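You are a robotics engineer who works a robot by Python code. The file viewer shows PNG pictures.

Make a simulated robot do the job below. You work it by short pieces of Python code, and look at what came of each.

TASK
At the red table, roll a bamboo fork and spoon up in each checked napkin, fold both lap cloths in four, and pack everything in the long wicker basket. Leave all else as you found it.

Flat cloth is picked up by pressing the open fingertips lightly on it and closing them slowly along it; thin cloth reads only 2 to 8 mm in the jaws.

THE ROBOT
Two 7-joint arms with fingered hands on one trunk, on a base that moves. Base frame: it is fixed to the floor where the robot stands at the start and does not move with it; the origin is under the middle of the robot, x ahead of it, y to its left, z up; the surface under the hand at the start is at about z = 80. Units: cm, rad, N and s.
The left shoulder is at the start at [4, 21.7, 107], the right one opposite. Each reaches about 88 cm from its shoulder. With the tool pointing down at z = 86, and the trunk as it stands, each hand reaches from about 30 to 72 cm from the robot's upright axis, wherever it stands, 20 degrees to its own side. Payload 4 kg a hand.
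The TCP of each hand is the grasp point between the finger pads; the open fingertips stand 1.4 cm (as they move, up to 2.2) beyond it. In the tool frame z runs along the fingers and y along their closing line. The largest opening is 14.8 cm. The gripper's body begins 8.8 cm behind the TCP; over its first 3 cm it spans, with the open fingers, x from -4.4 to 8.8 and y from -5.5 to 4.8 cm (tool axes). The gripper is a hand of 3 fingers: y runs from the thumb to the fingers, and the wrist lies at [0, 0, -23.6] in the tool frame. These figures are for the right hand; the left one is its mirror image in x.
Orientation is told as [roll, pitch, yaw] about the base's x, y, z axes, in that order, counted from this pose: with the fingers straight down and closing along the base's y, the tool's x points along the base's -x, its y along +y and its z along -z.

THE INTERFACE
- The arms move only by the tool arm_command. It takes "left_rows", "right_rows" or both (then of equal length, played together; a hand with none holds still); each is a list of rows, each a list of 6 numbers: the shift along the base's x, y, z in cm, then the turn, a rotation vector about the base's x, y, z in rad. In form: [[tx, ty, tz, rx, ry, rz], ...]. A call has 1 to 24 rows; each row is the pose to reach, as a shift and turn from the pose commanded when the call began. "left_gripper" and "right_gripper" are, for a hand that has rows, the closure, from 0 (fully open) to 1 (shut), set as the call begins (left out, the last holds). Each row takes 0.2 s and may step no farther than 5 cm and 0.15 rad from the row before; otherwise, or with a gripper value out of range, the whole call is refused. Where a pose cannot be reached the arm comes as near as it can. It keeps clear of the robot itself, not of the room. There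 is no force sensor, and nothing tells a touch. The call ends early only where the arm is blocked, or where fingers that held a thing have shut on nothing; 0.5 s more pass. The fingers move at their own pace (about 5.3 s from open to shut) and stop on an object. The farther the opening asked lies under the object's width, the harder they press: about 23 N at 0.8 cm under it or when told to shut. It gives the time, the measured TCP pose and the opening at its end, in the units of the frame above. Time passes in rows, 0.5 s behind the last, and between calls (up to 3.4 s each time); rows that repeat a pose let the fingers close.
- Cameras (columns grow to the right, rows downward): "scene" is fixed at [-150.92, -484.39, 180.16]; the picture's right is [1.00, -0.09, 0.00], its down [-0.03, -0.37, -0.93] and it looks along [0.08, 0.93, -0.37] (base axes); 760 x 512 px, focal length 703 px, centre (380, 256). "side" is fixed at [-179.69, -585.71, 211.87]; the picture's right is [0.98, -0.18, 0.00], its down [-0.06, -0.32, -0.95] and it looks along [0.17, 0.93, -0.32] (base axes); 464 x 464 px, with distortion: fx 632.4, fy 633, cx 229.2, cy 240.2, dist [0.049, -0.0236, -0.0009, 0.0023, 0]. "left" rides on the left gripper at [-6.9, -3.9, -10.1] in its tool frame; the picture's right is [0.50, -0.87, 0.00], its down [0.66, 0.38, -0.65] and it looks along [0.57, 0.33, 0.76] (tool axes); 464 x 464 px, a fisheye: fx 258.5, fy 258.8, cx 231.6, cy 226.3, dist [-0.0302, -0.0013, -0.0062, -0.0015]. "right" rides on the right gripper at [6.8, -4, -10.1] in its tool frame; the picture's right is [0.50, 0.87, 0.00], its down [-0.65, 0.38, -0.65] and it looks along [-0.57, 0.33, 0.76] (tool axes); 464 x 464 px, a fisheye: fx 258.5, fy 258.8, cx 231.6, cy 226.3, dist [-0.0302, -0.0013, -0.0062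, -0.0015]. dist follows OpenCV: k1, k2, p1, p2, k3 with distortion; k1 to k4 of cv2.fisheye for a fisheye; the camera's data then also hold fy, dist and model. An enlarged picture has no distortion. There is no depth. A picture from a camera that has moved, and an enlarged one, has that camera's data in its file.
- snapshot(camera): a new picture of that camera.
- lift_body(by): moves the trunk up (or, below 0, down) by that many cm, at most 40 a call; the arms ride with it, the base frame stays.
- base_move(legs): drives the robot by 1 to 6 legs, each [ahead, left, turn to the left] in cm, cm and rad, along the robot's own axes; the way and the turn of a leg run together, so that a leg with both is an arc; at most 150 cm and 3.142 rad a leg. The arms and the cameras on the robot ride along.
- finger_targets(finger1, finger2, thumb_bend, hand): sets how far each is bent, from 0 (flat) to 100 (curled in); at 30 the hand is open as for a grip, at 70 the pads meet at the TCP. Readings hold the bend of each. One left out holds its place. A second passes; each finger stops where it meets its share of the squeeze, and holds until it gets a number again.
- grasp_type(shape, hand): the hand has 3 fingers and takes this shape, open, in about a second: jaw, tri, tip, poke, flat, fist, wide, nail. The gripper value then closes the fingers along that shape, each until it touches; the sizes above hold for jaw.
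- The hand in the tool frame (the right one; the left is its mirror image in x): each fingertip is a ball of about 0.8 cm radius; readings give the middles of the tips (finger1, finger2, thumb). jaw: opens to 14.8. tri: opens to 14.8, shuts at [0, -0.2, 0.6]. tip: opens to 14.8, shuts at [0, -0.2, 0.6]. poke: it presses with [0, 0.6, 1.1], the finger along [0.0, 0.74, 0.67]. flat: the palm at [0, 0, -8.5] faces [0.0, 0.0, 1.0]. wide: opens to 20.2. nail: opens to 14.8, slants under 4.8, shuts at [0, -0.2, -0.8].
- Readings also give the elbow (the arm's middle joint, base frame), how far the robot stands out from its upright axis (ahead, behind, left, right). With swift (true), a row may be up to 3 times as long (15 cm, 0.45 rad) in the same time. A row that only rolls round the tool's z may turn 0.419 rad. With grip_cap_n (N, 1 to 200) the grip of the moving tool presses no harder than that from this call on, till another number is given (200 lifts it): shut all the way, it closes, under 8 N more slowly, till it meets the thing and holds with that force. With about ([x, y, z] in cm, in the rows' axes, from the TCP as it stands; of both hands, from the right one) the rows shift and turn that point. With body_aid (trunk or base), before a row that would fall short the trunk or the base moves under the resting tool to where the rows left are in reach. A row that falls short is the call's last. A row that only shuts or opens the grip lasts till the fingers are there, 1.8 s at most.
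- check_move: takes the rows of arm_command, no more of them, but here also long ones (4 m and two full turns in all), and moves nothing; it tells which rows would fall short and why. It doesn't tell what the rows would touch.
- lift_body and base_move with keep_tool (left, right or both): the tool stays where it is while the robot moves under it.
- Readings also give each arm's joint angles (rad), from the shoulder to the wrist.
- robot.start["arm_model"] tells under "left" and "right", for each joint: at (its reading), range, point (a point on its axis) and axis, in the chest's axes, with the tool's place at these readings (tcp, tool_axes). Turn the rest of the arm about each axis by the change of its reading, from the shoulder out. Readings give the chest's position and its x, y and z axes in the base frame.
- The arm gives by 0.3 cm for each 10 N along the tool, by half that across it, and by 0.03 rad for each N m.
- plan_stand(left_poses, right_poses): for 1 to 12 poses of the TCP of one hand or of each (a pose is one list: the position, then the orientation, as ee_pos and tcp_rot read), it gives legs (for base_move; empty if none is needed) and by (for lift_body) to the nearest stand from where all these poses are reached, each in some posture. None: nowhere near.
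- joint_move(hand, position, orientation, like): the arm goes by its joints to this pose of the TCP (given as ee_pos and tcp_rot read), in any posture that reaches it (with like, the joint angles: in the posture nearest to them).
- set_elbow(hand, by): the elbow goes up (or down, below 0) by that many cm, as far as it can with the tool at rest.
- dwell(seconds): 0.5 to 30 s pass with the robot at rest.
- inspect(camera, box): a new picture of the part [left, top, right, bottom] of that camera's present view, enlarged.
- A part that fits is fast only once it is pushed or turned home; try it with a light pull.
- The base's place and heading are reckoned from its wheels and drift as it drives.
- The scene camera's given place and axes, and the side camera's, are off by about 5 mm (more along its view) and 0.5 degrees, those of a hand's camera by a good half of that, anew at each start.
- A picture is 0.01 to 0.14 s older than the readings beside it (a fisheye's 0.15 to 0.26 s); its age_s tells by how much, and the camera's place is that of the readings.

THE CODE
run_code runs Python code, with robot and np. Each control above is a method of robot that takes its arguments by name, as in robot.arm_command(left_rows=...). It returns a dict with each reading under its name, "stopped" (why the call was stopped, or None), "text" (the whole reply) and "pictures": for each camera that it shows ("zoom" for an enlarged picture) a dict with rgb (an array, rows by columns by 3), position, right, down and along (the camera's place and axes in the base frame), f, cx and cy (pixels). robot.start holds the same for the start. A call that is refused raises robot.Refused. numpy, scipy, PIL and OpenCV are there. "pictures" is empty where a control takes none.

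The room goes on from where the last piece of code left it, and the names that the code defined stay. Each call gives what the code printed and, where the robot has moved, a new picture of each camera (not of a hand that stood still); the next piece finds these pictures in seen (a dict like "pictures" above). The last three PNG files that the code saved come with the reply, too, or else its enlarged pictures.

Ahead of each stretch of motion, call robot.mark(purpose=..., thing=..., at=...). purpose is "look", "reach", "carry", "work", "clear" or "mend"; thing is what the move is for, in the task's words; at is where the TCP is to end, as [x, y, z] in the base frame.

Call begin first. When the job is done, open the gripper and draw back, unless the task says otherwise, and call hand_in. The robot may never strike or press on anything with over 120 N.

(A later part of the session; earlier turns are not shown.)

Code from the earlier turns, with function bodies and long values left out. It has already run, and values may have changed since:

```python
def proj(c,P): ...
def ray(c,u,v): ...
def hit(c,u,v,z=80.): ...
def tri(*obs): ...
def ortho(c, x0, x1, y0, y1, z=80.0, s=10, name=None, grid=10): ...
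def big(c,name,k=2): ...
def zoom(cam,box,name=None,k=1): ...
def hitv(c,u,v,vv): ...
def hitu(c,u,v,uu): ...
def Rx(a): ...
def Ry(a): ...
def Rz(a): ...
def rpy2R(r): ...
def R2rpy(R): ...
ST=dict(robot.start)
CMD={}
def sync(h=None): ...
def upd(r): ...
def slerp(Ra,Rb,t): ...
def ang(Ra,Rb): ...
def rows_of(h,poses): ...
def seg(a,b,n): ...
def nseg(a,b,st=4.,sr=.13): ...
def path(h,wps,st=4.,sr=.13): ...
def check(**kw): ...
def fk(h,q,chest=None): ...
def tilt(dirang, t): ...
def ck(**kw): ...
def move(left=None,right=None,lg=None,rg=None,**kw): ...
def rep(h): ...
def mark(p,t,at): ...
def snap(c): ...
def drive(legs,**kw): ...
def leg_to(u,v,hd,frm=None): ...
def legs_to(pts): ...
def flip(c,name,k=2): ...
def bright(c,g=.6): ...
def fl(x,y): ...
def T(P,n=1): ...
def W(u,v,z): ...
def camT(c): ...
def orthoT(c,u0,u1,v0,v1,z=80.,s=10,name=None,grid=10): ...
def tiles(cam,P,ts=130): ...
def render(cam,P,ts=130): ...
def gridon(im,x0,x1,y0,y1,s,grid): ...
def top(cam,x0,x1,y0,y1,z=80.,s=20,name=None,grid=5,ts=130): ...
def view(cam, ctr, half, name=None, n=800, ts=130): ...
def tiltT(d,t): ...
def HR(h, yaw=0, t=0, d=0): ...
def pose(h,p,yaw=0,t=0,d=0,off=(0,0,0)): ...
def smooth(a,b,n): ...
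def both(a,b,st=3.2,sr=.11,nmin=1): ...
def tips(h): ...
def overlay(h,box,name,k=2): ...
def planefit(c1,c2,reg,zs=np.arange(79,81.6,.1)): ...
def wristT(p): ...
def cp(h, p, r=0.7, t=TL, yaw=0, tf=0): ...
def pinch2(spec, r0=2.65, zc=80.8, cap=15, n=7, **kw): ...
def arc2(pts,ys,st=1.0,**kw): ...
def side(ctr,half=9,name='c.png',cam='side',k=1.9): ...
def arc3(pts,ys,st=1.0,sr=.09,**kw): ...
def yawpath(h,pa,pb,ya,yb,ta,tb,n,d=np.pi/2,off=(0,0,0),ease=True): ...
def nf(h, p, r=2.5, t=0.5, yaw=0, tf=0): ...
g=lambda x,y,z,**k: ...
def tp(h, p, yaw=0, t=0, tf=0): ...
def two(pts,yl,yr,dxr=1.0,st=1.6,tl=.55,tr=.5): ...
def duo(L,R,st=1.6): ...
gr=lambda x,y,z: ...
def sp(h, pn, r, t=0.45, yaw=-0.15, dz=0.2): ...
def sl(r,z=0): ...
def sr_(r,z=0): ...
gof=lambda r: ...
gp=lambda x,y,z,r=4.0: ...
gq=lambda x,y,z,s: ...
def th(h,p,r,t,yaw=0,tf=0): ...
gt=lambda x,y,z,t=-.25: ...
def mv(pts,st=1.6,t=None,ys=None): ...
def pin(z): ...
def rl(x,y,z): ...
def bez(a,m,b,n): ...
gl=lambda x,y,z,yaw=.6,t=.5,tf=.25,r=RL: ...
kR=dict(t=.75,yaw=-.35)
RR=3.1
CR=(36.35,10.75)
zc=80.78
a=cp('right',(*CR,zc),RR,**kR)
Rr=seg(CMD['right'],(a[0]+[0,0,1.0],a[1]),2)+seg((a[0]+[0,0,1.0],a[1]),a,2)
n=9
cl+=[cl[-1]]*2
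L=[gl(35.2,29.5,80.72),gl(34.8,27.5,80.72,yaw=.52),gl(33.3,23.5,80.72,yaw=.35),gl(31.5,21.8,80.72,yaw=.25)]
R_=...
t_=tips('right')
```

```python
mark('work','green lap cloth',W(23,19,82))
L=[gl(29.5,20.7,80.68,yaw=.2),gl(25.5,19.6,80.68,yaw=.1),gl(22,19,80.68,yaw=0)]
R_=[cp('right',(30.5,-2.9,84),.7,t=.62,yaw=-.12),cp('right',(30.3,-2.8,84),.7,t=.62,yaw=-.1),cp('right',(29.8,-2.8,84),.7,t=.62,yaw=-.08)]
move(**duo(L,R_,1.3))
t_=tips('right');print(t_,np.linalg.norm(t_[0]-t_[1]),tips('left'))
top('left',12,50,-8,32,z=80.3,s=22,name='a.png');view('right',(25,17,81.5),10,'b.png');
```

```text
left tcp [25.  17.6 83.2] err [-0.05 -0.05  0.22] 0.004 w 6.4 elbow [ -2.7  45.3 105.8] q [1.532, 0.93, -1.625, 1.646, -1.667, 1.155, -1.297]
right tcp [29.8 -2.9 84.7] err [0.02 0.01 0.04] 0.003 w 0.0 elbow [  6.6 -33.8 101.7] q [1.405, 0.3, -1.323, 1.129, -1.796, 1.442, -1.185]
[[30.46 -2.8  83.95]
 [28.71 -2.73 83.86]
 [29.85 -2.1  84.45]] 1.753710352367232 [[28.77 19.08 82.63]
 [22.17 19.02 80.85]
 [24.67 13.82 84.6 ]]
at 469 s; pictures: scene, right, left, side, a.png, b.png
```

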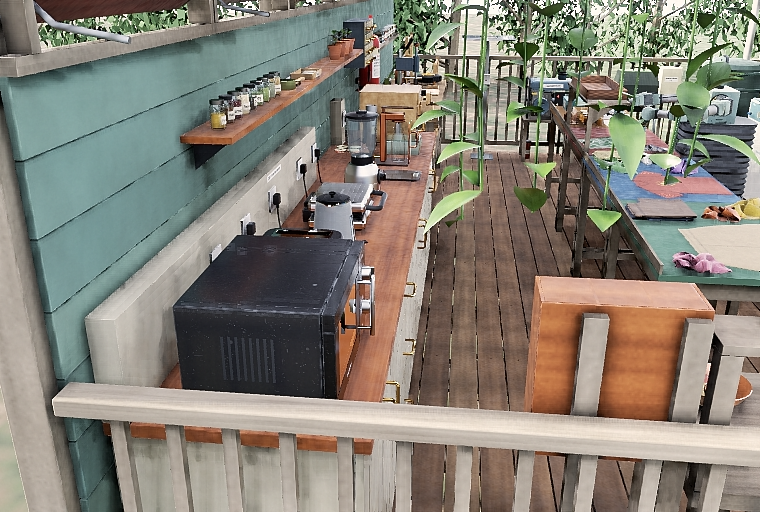

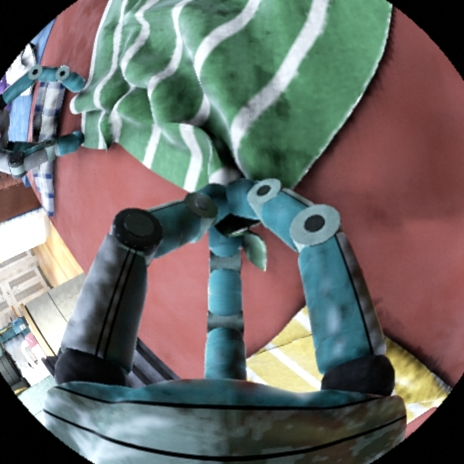

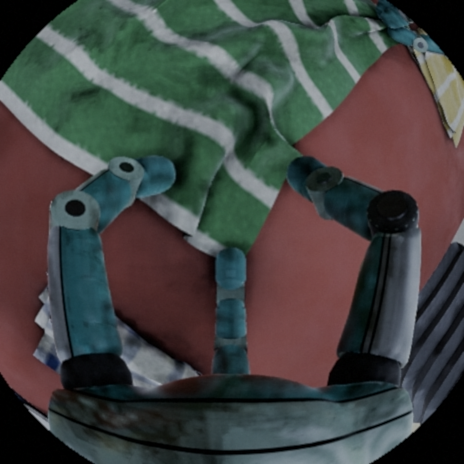

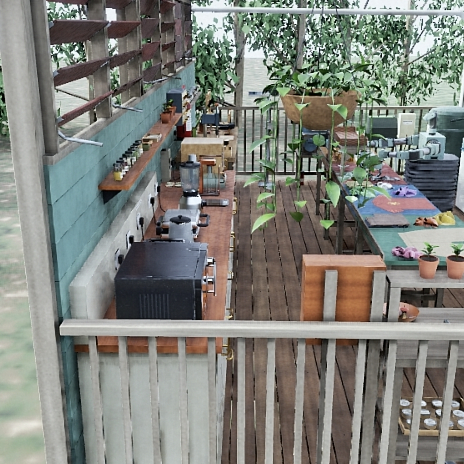

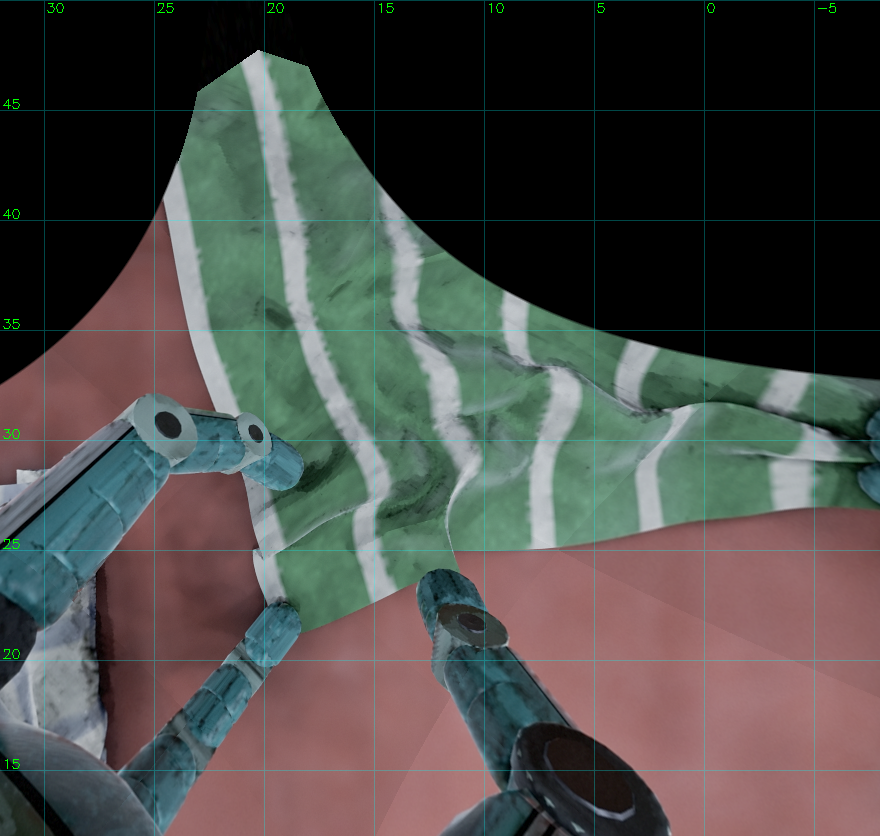

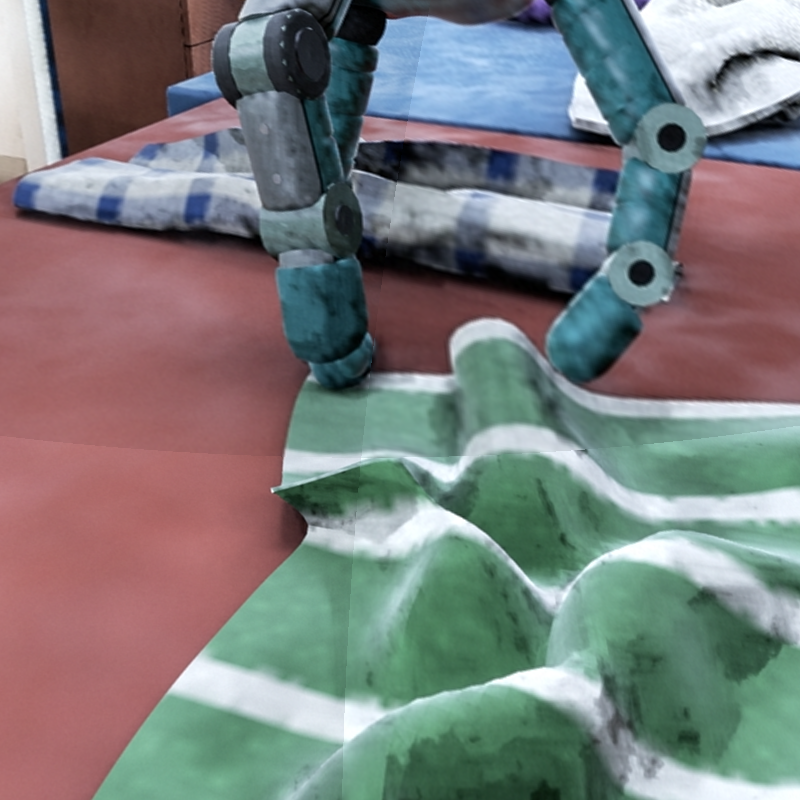

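```python
mark('reach','green lap cloth',W(24.8,18.8,82))
n=4
L=[nf('left',(22,18.9,80.75),4-.8*s,.5+.16*s,0,.25*(1-s)) for s in np.arange(1,n+1)/n]
move(left=L+[L[-1]],lg=gof(3.2))
print(tips('left'))
n=9;x0=22+3.2*.866
cl=[cp('left',(x0+.2*s,18.9,80.78),3.2+(.7-3.2)*s,t=.66,yaw=0) for s in np.arange(1,n+1)/n];cl+=[cl[-1]]*2
move(left=cl,lg=1,grip_cap_n=15)
t_=tips('left');print(t_,np.linalg.norm(t_[0]-t_[1]),ST['left_bend'])
view('left',(25,19,81),6,'a.png');view('right',(25,17,81.5),10,'b.png');
```

```text
left tcp [24.8 18.  82.4] err [ 0.01 -0.03  0.16] 0.002 w 4.72 elbow [ -1.   43.3 104.2] q [1.47, 0.857, -1.59, 1.344, -1.393, 1.393, -1.614]
[[27.42 18.95 81.05]
 [22.04 18.9  81.03]
 [24.76 15.11 83.8 ]]
left tcp [25.  19.1 81.8] err [-0.02 -0.09  0.3 ] 0.002 w 0.0 elbow [ -1.1  43.5 103.9] q [1.459, 0.862, -1.588, 1.314, -1.388, 1.401, -1.656]
[[25.99 18.86 80.93]
 [24.28 18.89 81.08]
 [24.99 18.25 81.49]] 1.7168284713389361 [68.0, 70.0, 70.0]
at 474 s; pictures: scene, left, side, a.png, b.png
```

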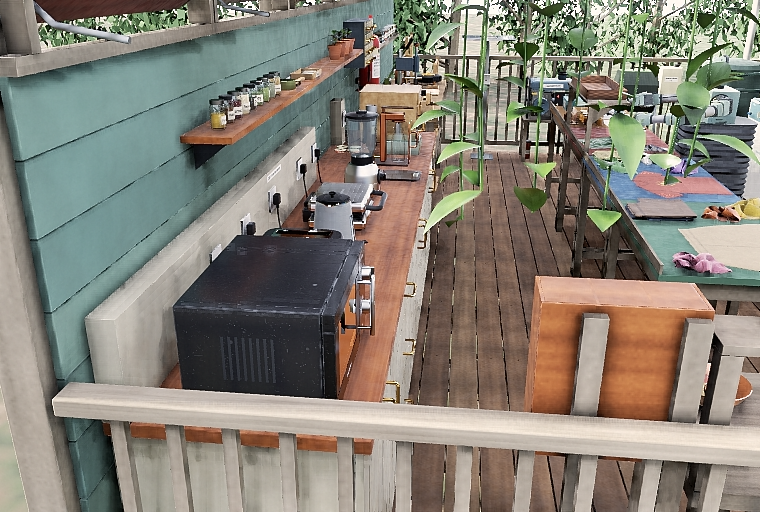

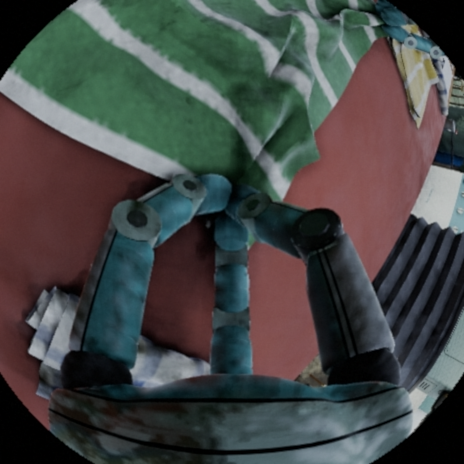

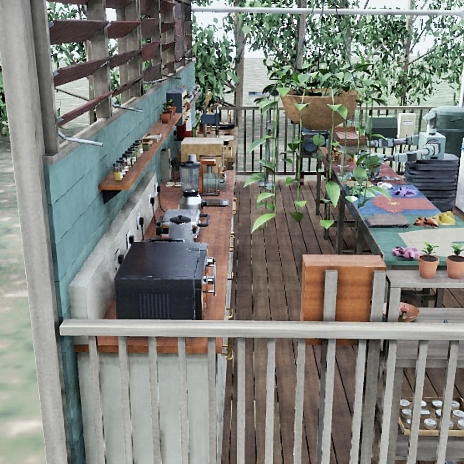

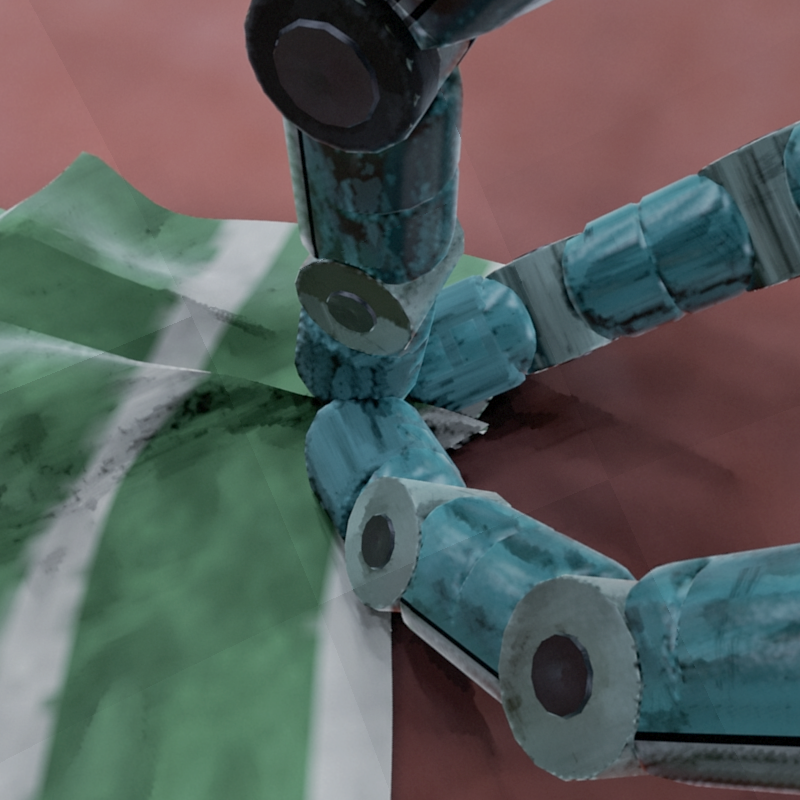

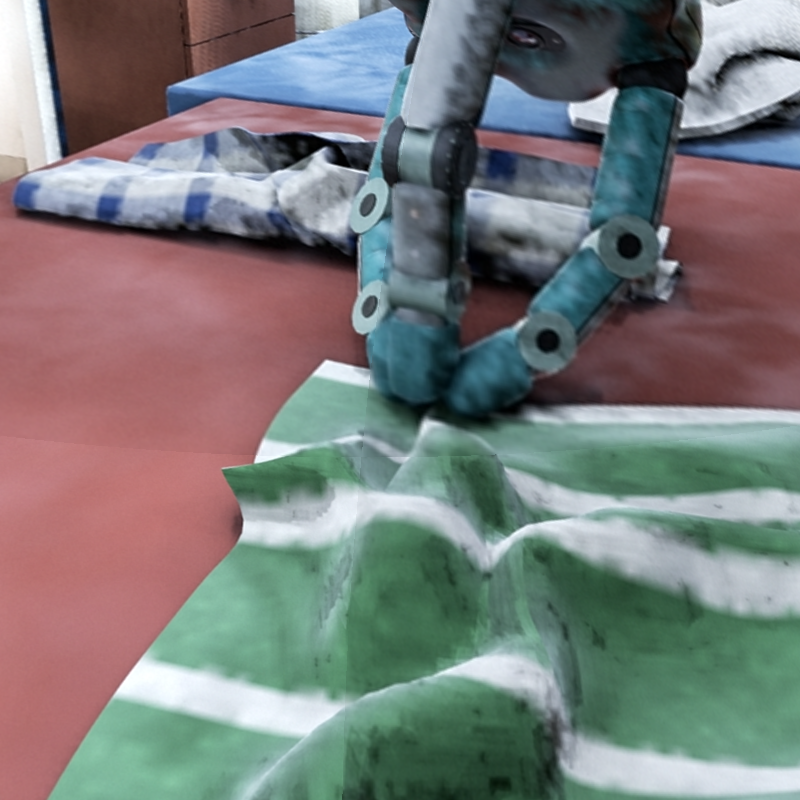

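```python
mark('work','green lap cloth',W(21,8.5,93))
L=[cp('left',(25,18.9,81.6),.7,t=.66),cp('left',(24,19.6,84.5),.7,t=.66),cp('left',(21,20.8,92),.7,t=.68)]
R_=[cp('right',(29.2,-2.9,84.3),.7,t=.62,yaw=-.07),cp('right',(26.3,-3.2,86),.7,t=.64,yaw=-.04),cp('right',(21,-3.6,92),.7,t=.68)]
move(**duo(L,R_,1.5))
for h in('left','right'):
    t_=tips(h);print(t_,np.linalg.norm(t_[0]-t_[1]))
view('left',(24,12,87),18,'a.png');view('right',(24,5,87),18,'b.png');side((22,9,87),16,'c.png');
```

```text
left tcp [21.  21.  92.7] err [-0.01 -0.1  -0.03] 0.005 w 0.0 elbow [ -4.8  47.  108.7] q [1.649, 1.002, -1.553, 1.503, -1.408, 1.573, -1.56]
right tcp [20.9 -3.7 92.8] err [ 0.05 -0.02  0.08] 0.003 w 0.0 elbow [  4.6 -40.1 103.6] q [1.44, 0.48, -1.216, 1.581, -1.791, 1.511, -0.974]
[[21.88 20.78 92.17]
 [20.37 21.03 91.76]
 [20.98 20.39 92.37]] 1.5845188544160624
[[21.61 -3.51 92.  ]
 [19.86 -3.57 91.9 ]
 [20.95 -2.89 92.54]] 1.753881409902049
at 477 s; pictures: scene, right, left, side, a.png, b.png, c.png
```

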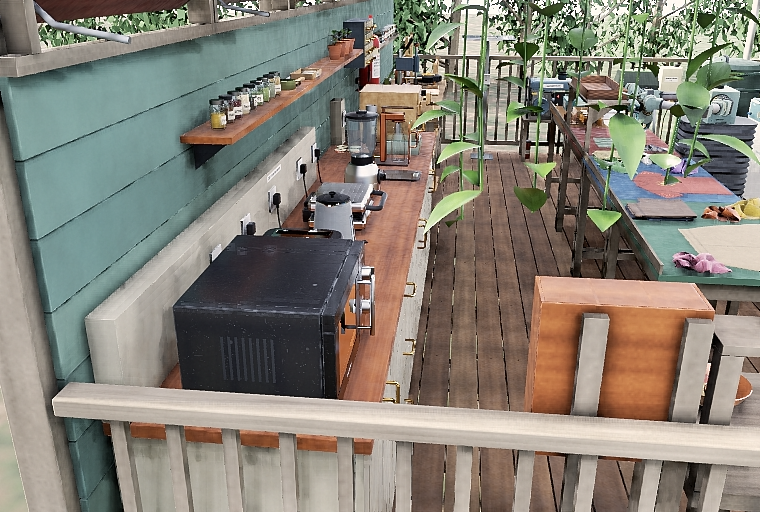

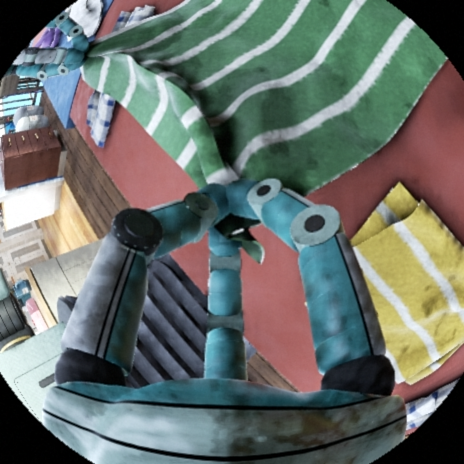

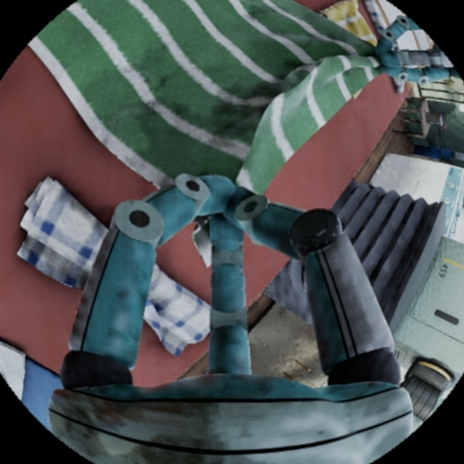

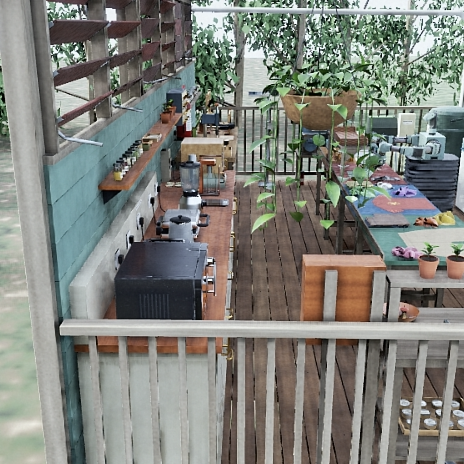

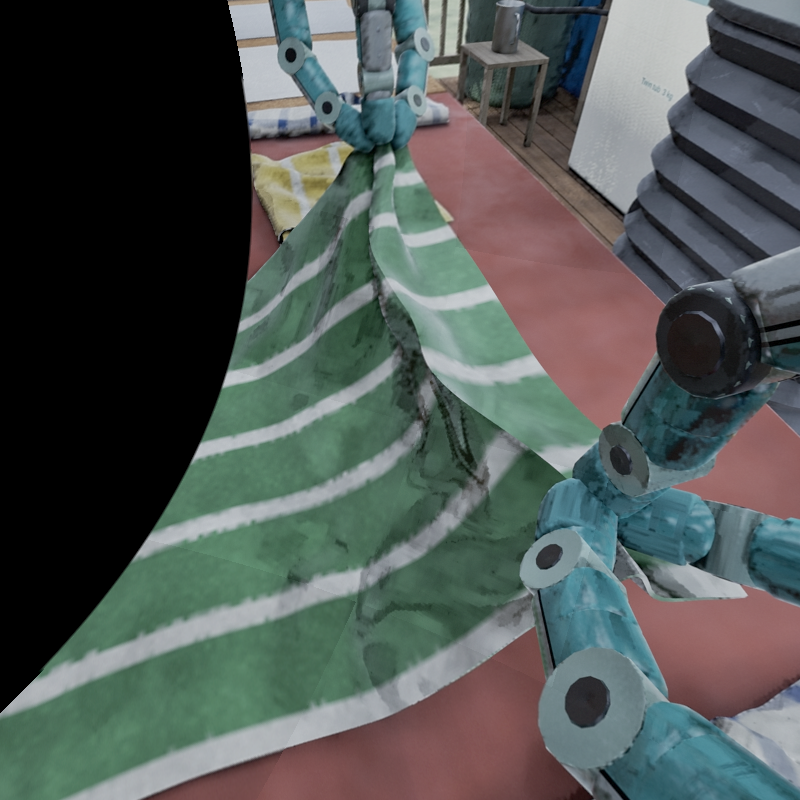

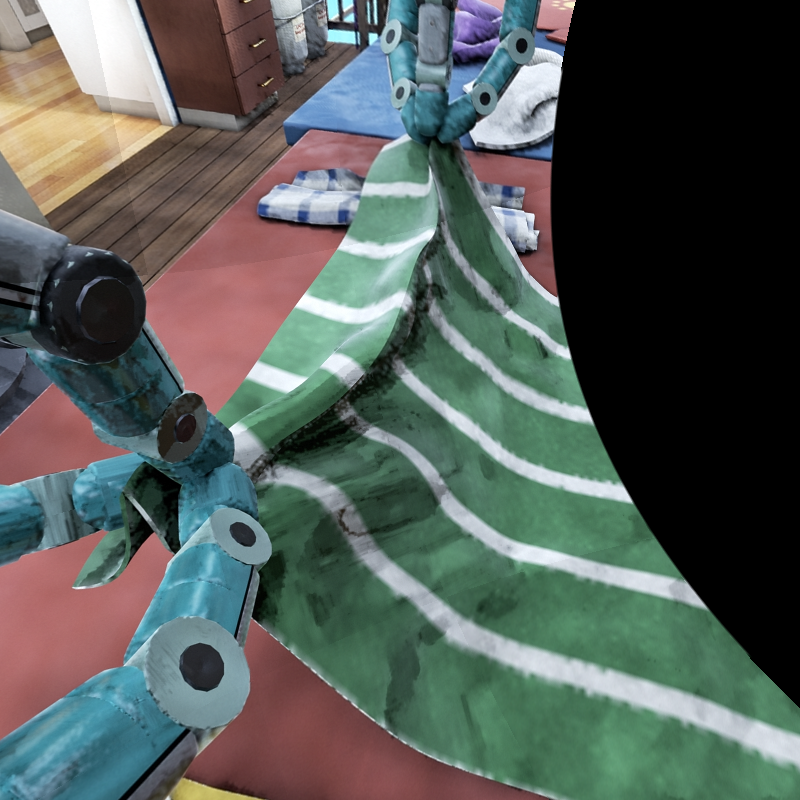

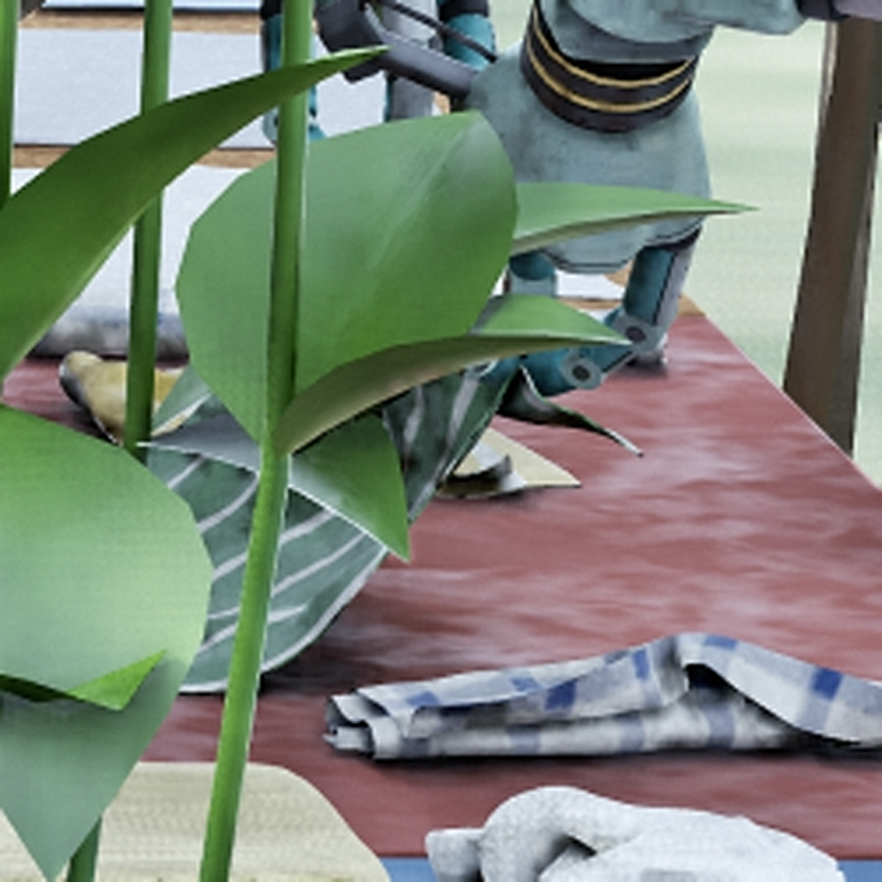

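```python
YS={'left':21.1,'right':-3.9}
P=mv([(18,98,0),(14,105.5,0),(10,111,0),(7.5,112.5,0)],st=2.0)
print(ck(**P))
mark('work','green lap cloth',W(7.5,8.6,113))
move(**P)
for h in('left','right'):
    t_=tips(h);print(t_,np.linalg.norm(t_[0]-t_[1]))
view('left',(8,8,96),24,'a.png');view('right',(8,8,96),24,'b.png');side((9,9,97),20,'c.png');
```

```text
['every row is in reach']
left tcp [  7.5  21.3 113.2] err [-0.01 -0.11  0.01] 0.005 w 0.0 elbow [-11.5  49.9 116.3] q [2.093, 1.138, -1.429, 1.756, -1.375, 1.963, -1.309]
right tcp [  7.5  -4.  113.3] err [ 0.02 -0.01  0.04] 0.006 w 0.0 elbow [  2.8 -41.5 116. ] q [1.803, 0.518, -1.025, 1.852, -1.62, 1.738, -0.604]
[[  8.39  21.05 112.74]
 [  6.98  21.3  112.22]
 [  7.49  20.66 112.94]] 1.523482851889051
[[  8.15  -3.78 112.49]
 [  6.4   -3.85 112.4 ]
 [  7.48  -3.16 113.03]] 1.7537103523672313
at 483 s; pictures: scene, right, left, side, a.png, b.png, c.png
```

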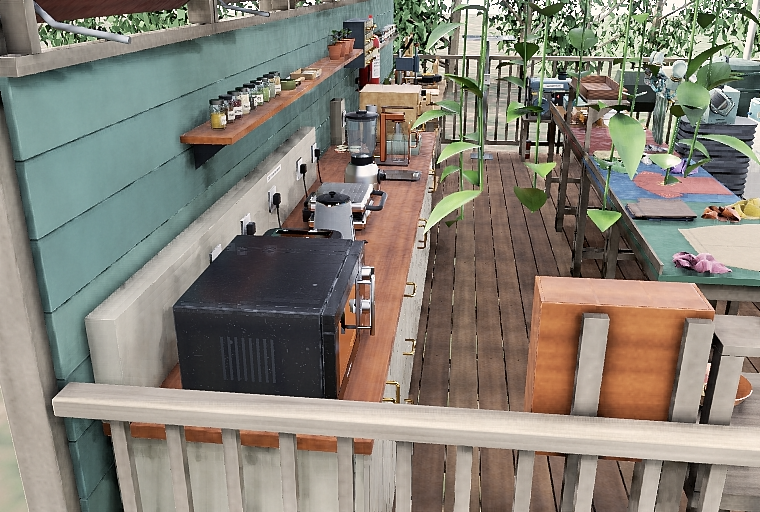

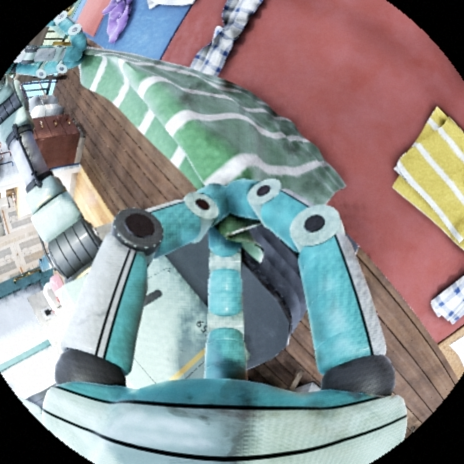

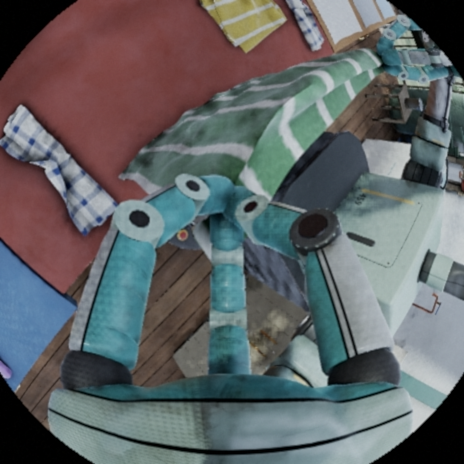

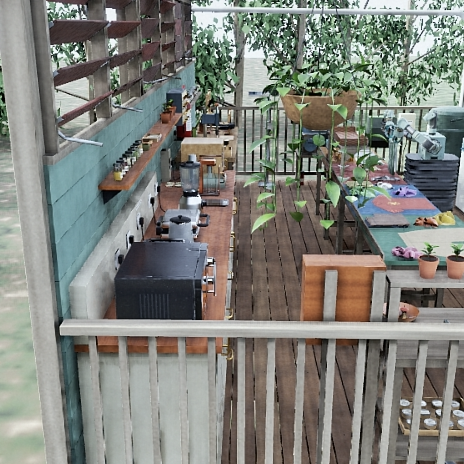

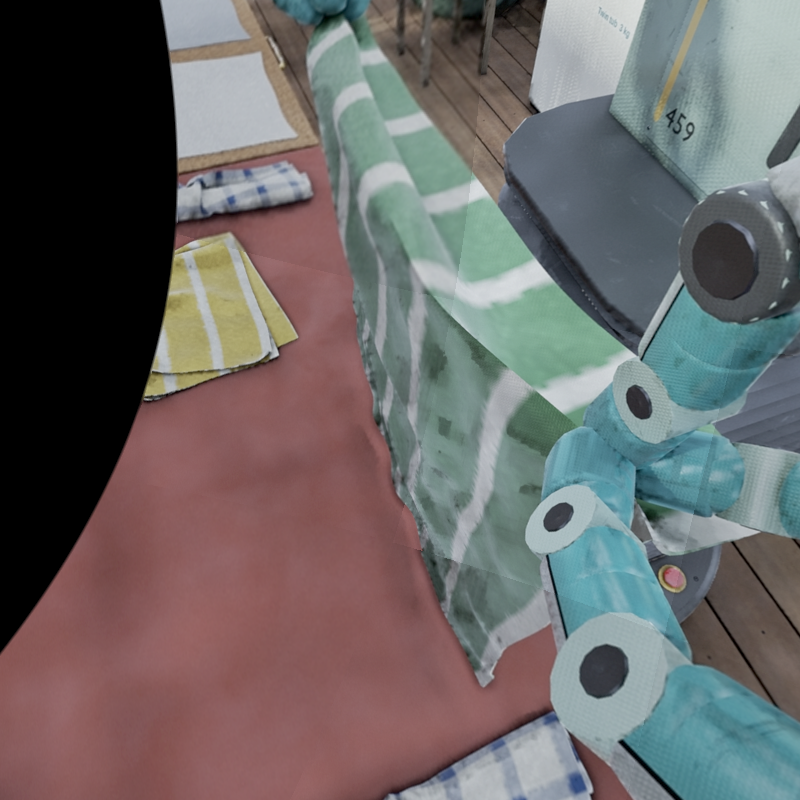

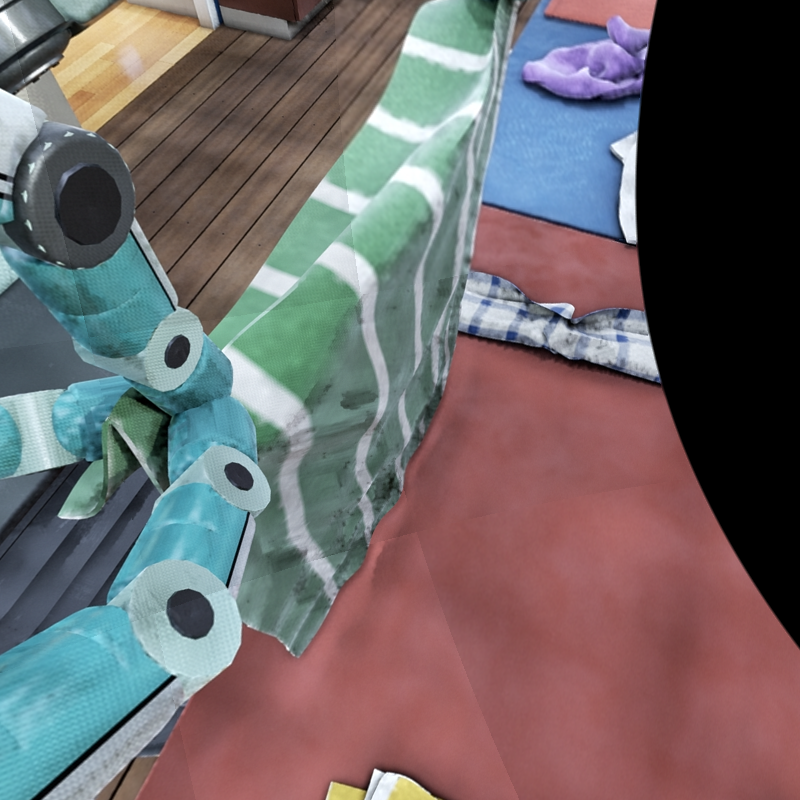

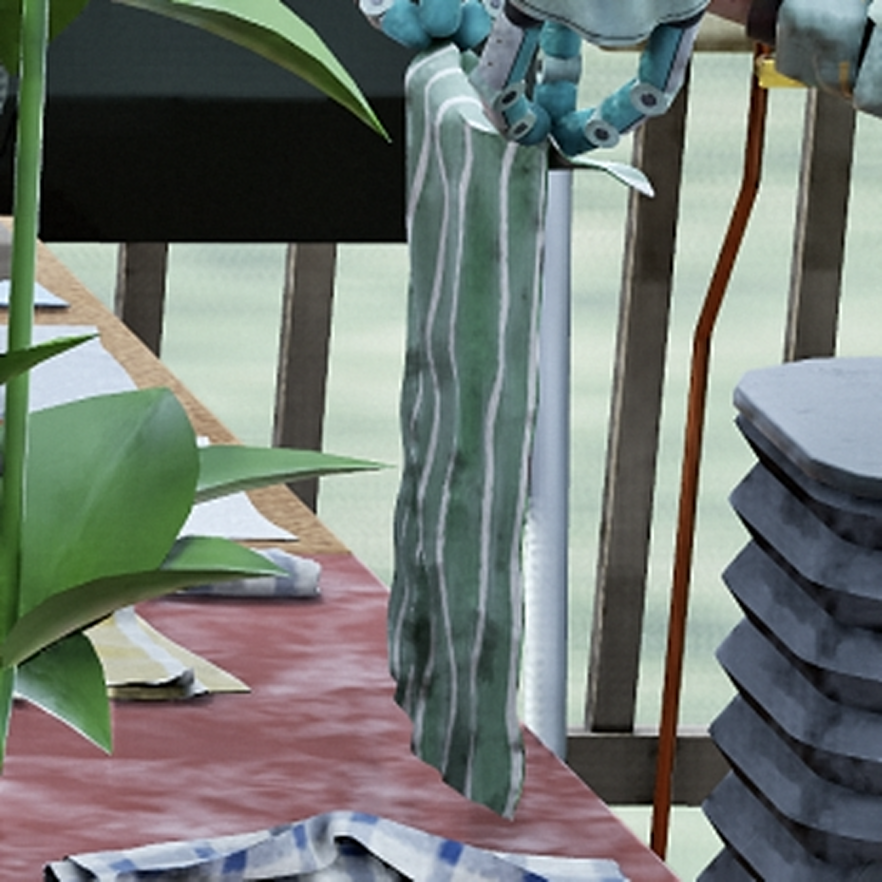

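```python
cL=view('left',(8,8,96),24);cR=view('right',(8,8,96),24)
for c,uv in[(cL,(485,686)),(cR,(298,657)),(cL,(355,290)),(cR,(445,365))]:
    print([T(hit(c,*uv,z)).tolist() for z in(80,81,82,83)])
```

```text
[[7.3, 23.1, 80.0], [7.4, 23.1, 81.0], [7.6, 23.1, 82.0], [7.7, 23.2, 83.0]]
[[5.9, -6.5, 80.0], [6.1, -6.5, 81.0], [6.3, -6.5, 82.0], [6.5, -6.5, 83.0]]
[[3.9, -16.7, 80.0], [4.1, -15.7, 81.0], [4.4, -14.8, 82.0], [4.6, -13.8, 83.0]]
[[6.9, 22.1, 80.0], [7.1, 21.5, 81.0], [7.2, 20.8, 82.0], [7.4, 20.1, 83.0]]
at 483 s; pictures: 2728_zoom.png, 2729_zoom.png, 2730_zoom.png
```

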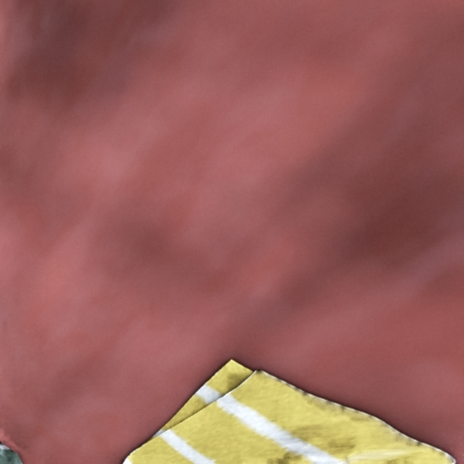

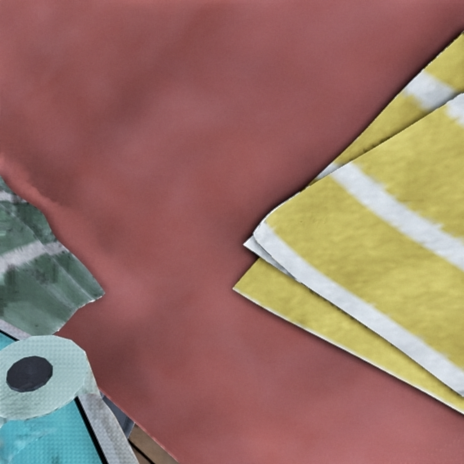

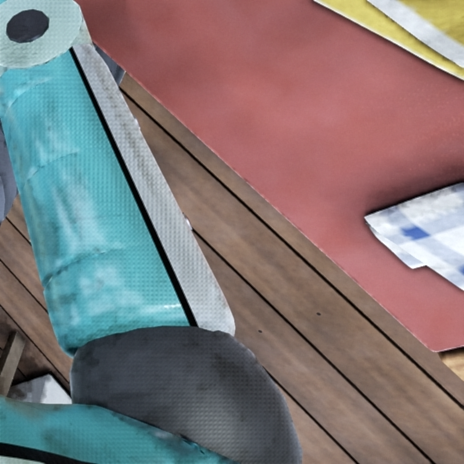

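```python
P=mv([(9.5,111.2,0),(12,109.2,0),(15,106.2,0),(18,103,0),(21,99.6,0),(23,96.4,0),(23.5,94,.05)],st=1.7)
mark('work','green lap cloth',W(23.5,8.6,94.7))
move(**P)
for h in('left','right'):
    t_=tips(h);print(t_,np.linalg.norm(t_[0]-t_[1]))
view('left',(18,10,85),20,'a.png');view('right',(18,6,85),20,'b.png');side((17,9,87),16,'c.png');
```

```text
left tcp [23.4 21.3 94.7] err [ 0.02 -0.1  -0.05] 0.002 w 0.0 elbow [ -3.6  45.9 109.6] q [1.679, 0.956, -1.545, 1.403, -1.419, 1.607, -1.627]
right tcp [23.4 -3.9 94.8] err [ 0.04 -0.09  0.08] 0.005 w 0.0 elbow [  5.1 -39.4 105.4] q [1.494, 0.459, -1.236, 1.494, -1.766, 1.508, -1.047]
[[24.35 21.03 94.22]
 [22.97 21.29 93.64]
 [23.44 20.65 94.38]] 1.5193419628246974
[[24.11 -3.7  94.07]
 [22.37 -3.77 93.88]
 [23.42 -3.09 94.58]] 1.7517419901343902
at 488 s; pictures: scene, right, left, side, a.png, b.png, c.png
```

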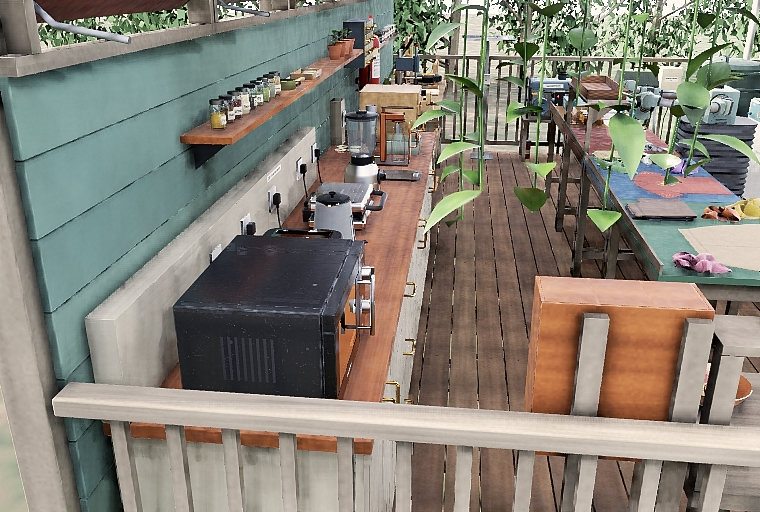

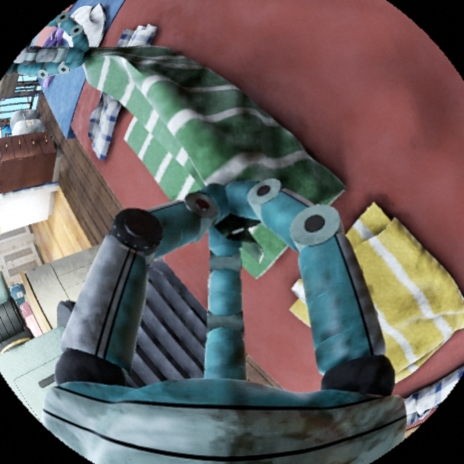

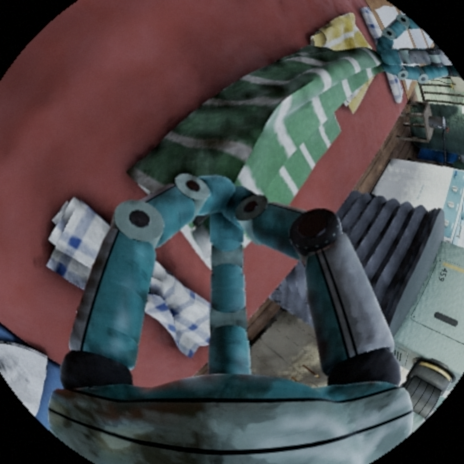

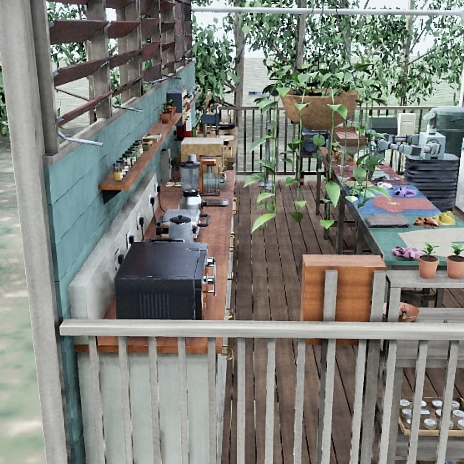

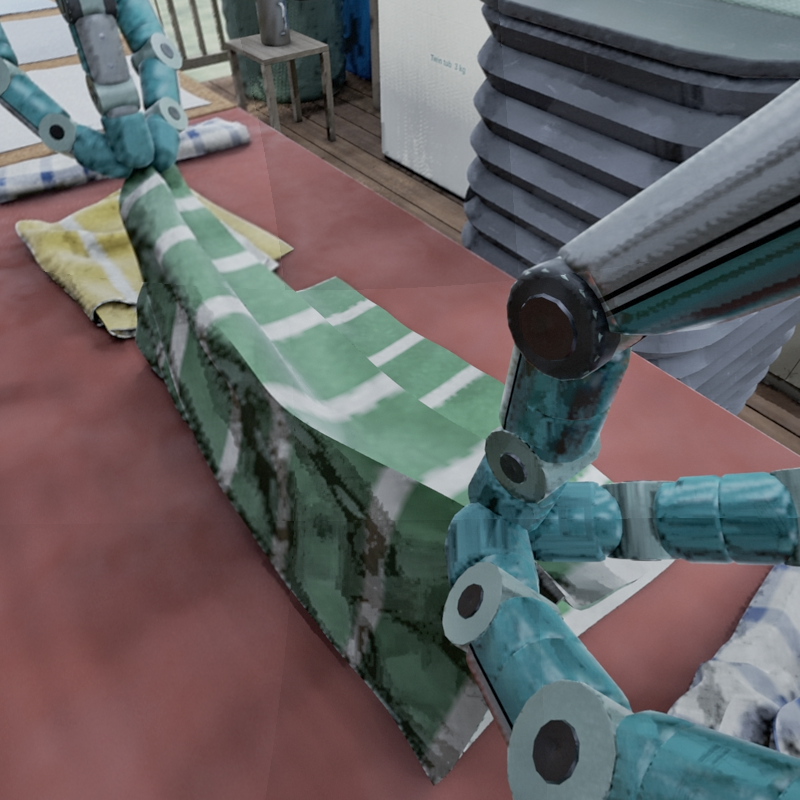

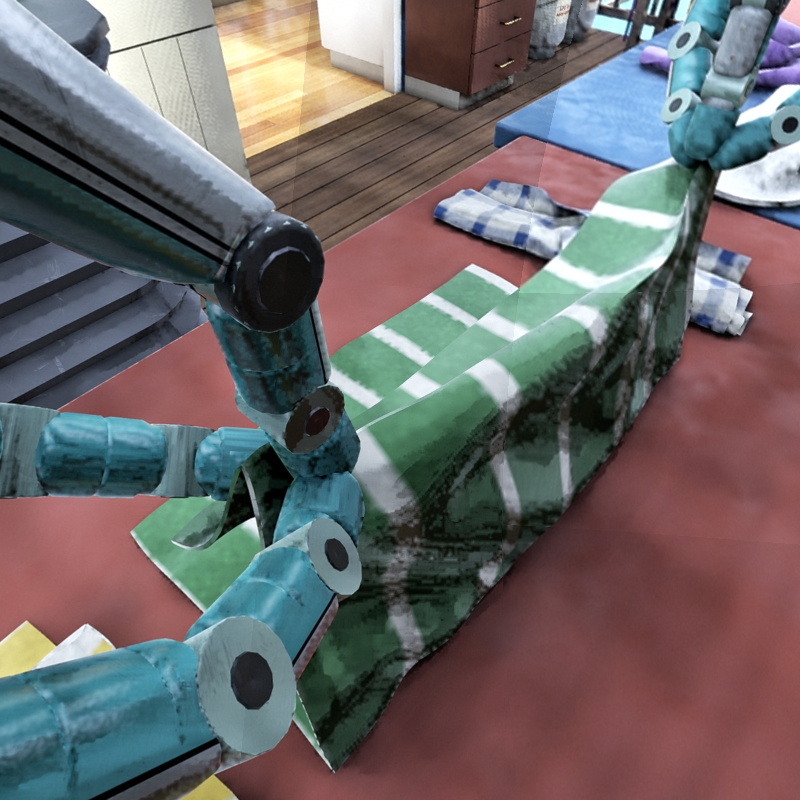

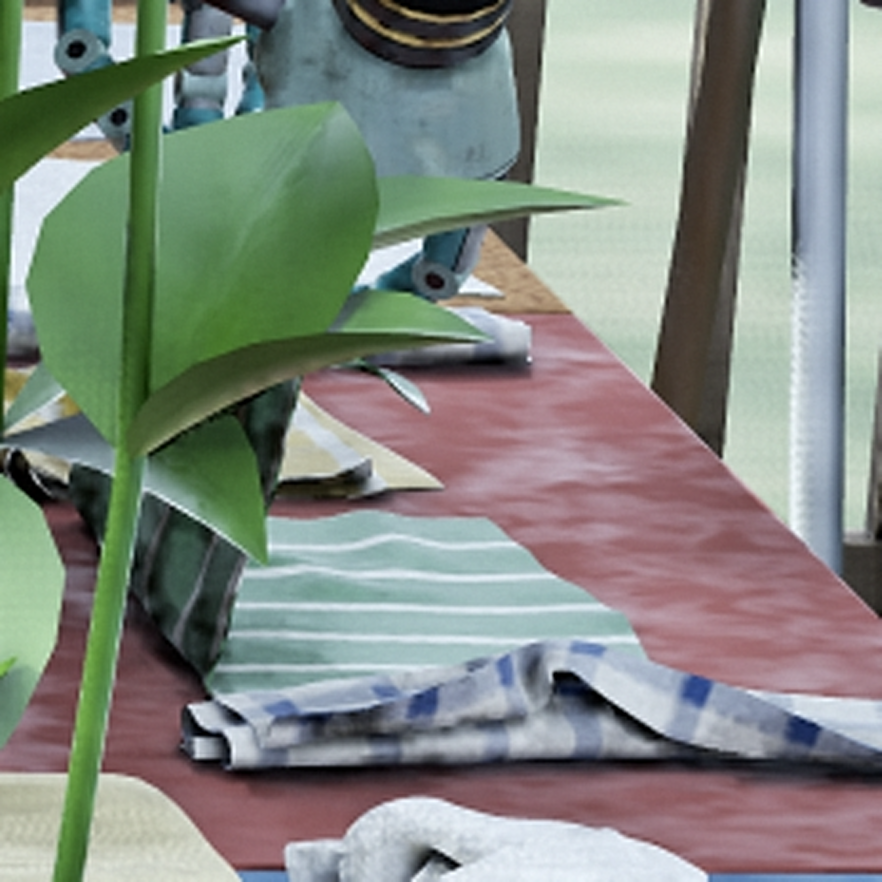

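```python
cL=view('left',(18,10,85),20);cR=view('right',(18,6,85),20,'b.png')
print('lowL',T(hit(cR,472,264,80.2)),T(hit(cL,673,561,80.2)),'lowR',T(hit(cR,131,532,80.2)),T(hit(cL,335,277,80.2)))
print('foldL',T(hit(cL,436,783,80.8)),'foldR',T(hit(cR,336,770,80.8)))
top('left',3,33,-10,30,z=80.2,s=22,name='a.png');top('right',3,33,-12,28,z=80.2,s=22,name='c.png');
```

```text
lowL [10.1 23.3 80.2] [11.5 23.2 80.2] lowR [11.  -6.7 80.2] [11.1 -6.7 80.2]
foldL [26.5 22.8 80.8] foldR [26.1 -6.7 80.8]
at 488 s; pictures: b.png, a.png, c.png
```

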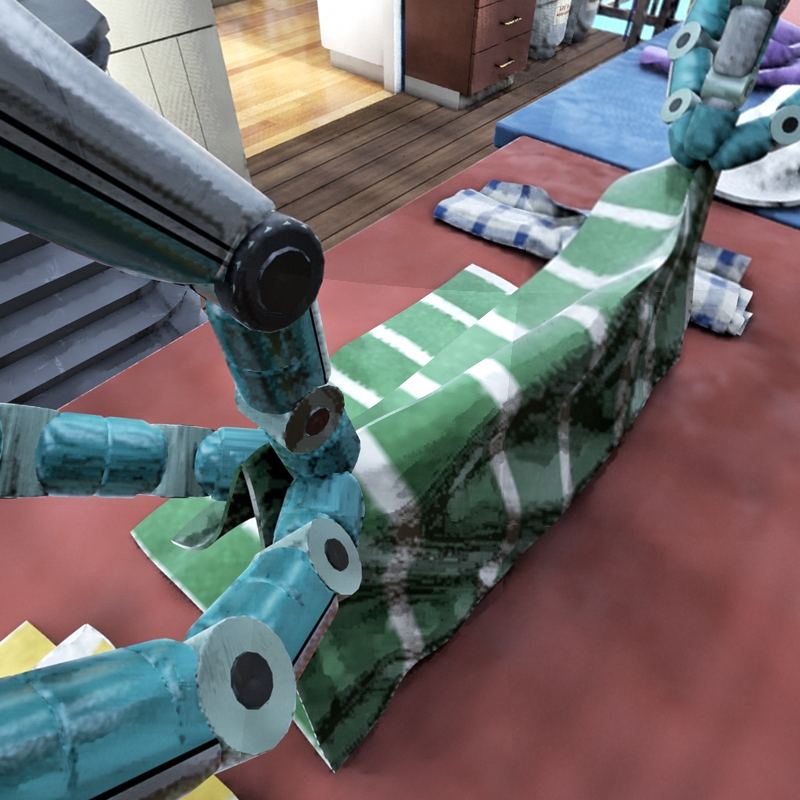

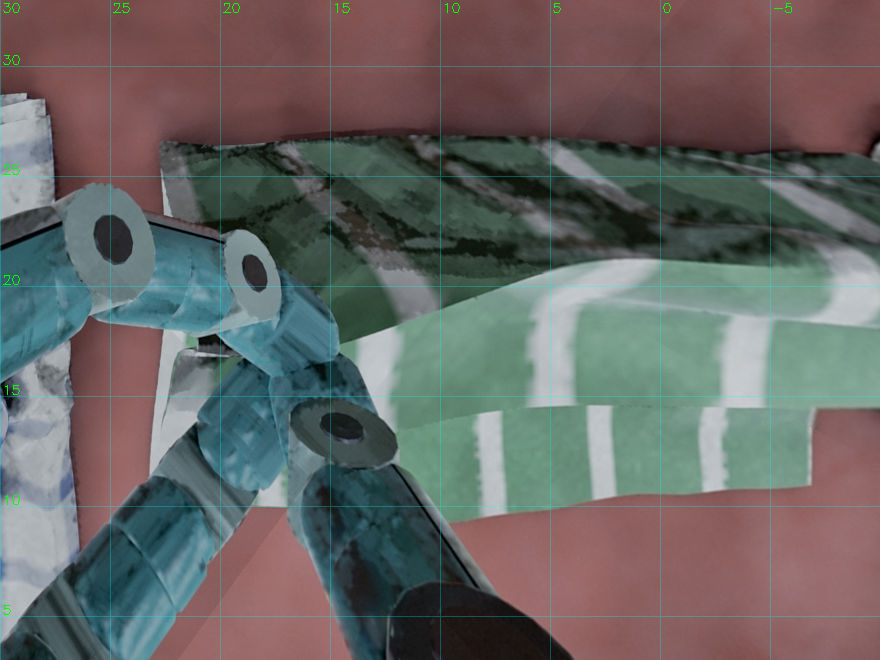

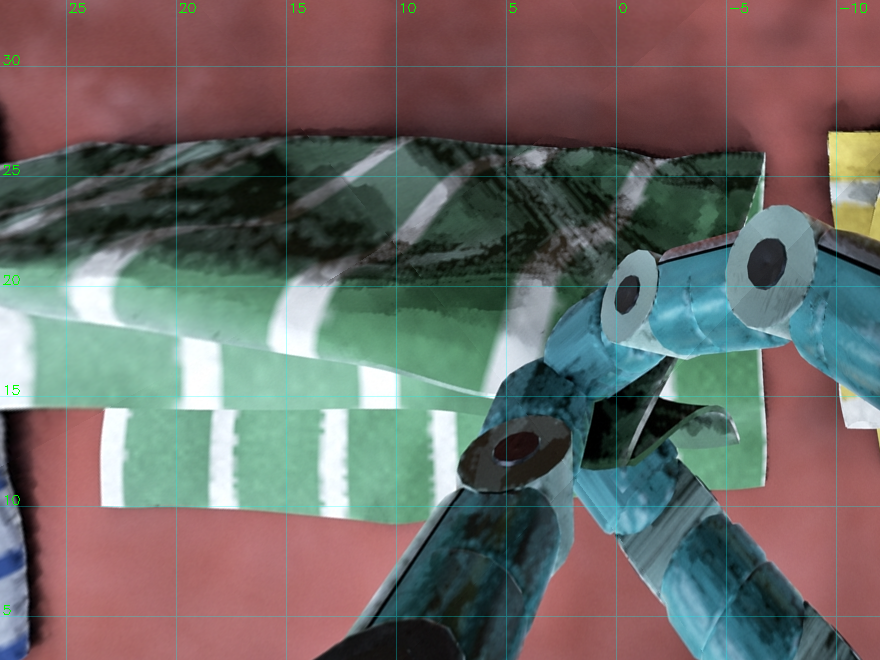

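```python
YS={'left':21.5,'right':-3.9}
P=mv([(25,92.6,0),(25.2,91.4,-.08),(23,90.3,-.2),(20.5,88.6,-.3),(18.3,86.4,-.4),(17.0,84.6,-.42)],st=1.4)
print(ck(**P))
mark('work','green lap cloth',W(17,8.8,85.3))
move(**P)
for h in('left','right'):
    t_=tips(h);print(t_,np.linalg.norm(t_[0]-t_[1]))
top('left',3,33,-10,30,z=80.2,s=22,name='a.png');top('right',3,33,-12,28,z=80.2,s=22,name='b.png');side((17,12,84),13,'c.png');
```

```text
['every row is in reach']
left tcp [17.2 21.7 85.2] err [ 0.01 -0.17 -0.06] 0.004 w 0.0 elbow [ -2.1  44.6 105.6] q [1.525, 0.902, -1.662, 1.281, -1.361, 1.845, -1.676]
right tcp [17.2 -3.9 85.3] err [ 0.08 -0.04  0.05] 0.002 w 0.0 elbow [  4.6 -38.2  99.1] q [1.314, 0.428, -1.271, 1.388, -1.627, 1.662, -1.058]
[[17.86 21.5  84.38]
 [16.37 21.75 84.49]
 [17.13 21.12 84.94]] 1.5148267227640246
[[17.51 -3.76 84.34]
 [15.87 -3.83 84.96]
 [17.13 -3.15 85.1 ]] 1.7546794579067697
at 491 s; pictures: scene, right, left, side, a.png, b.png, c.png
```

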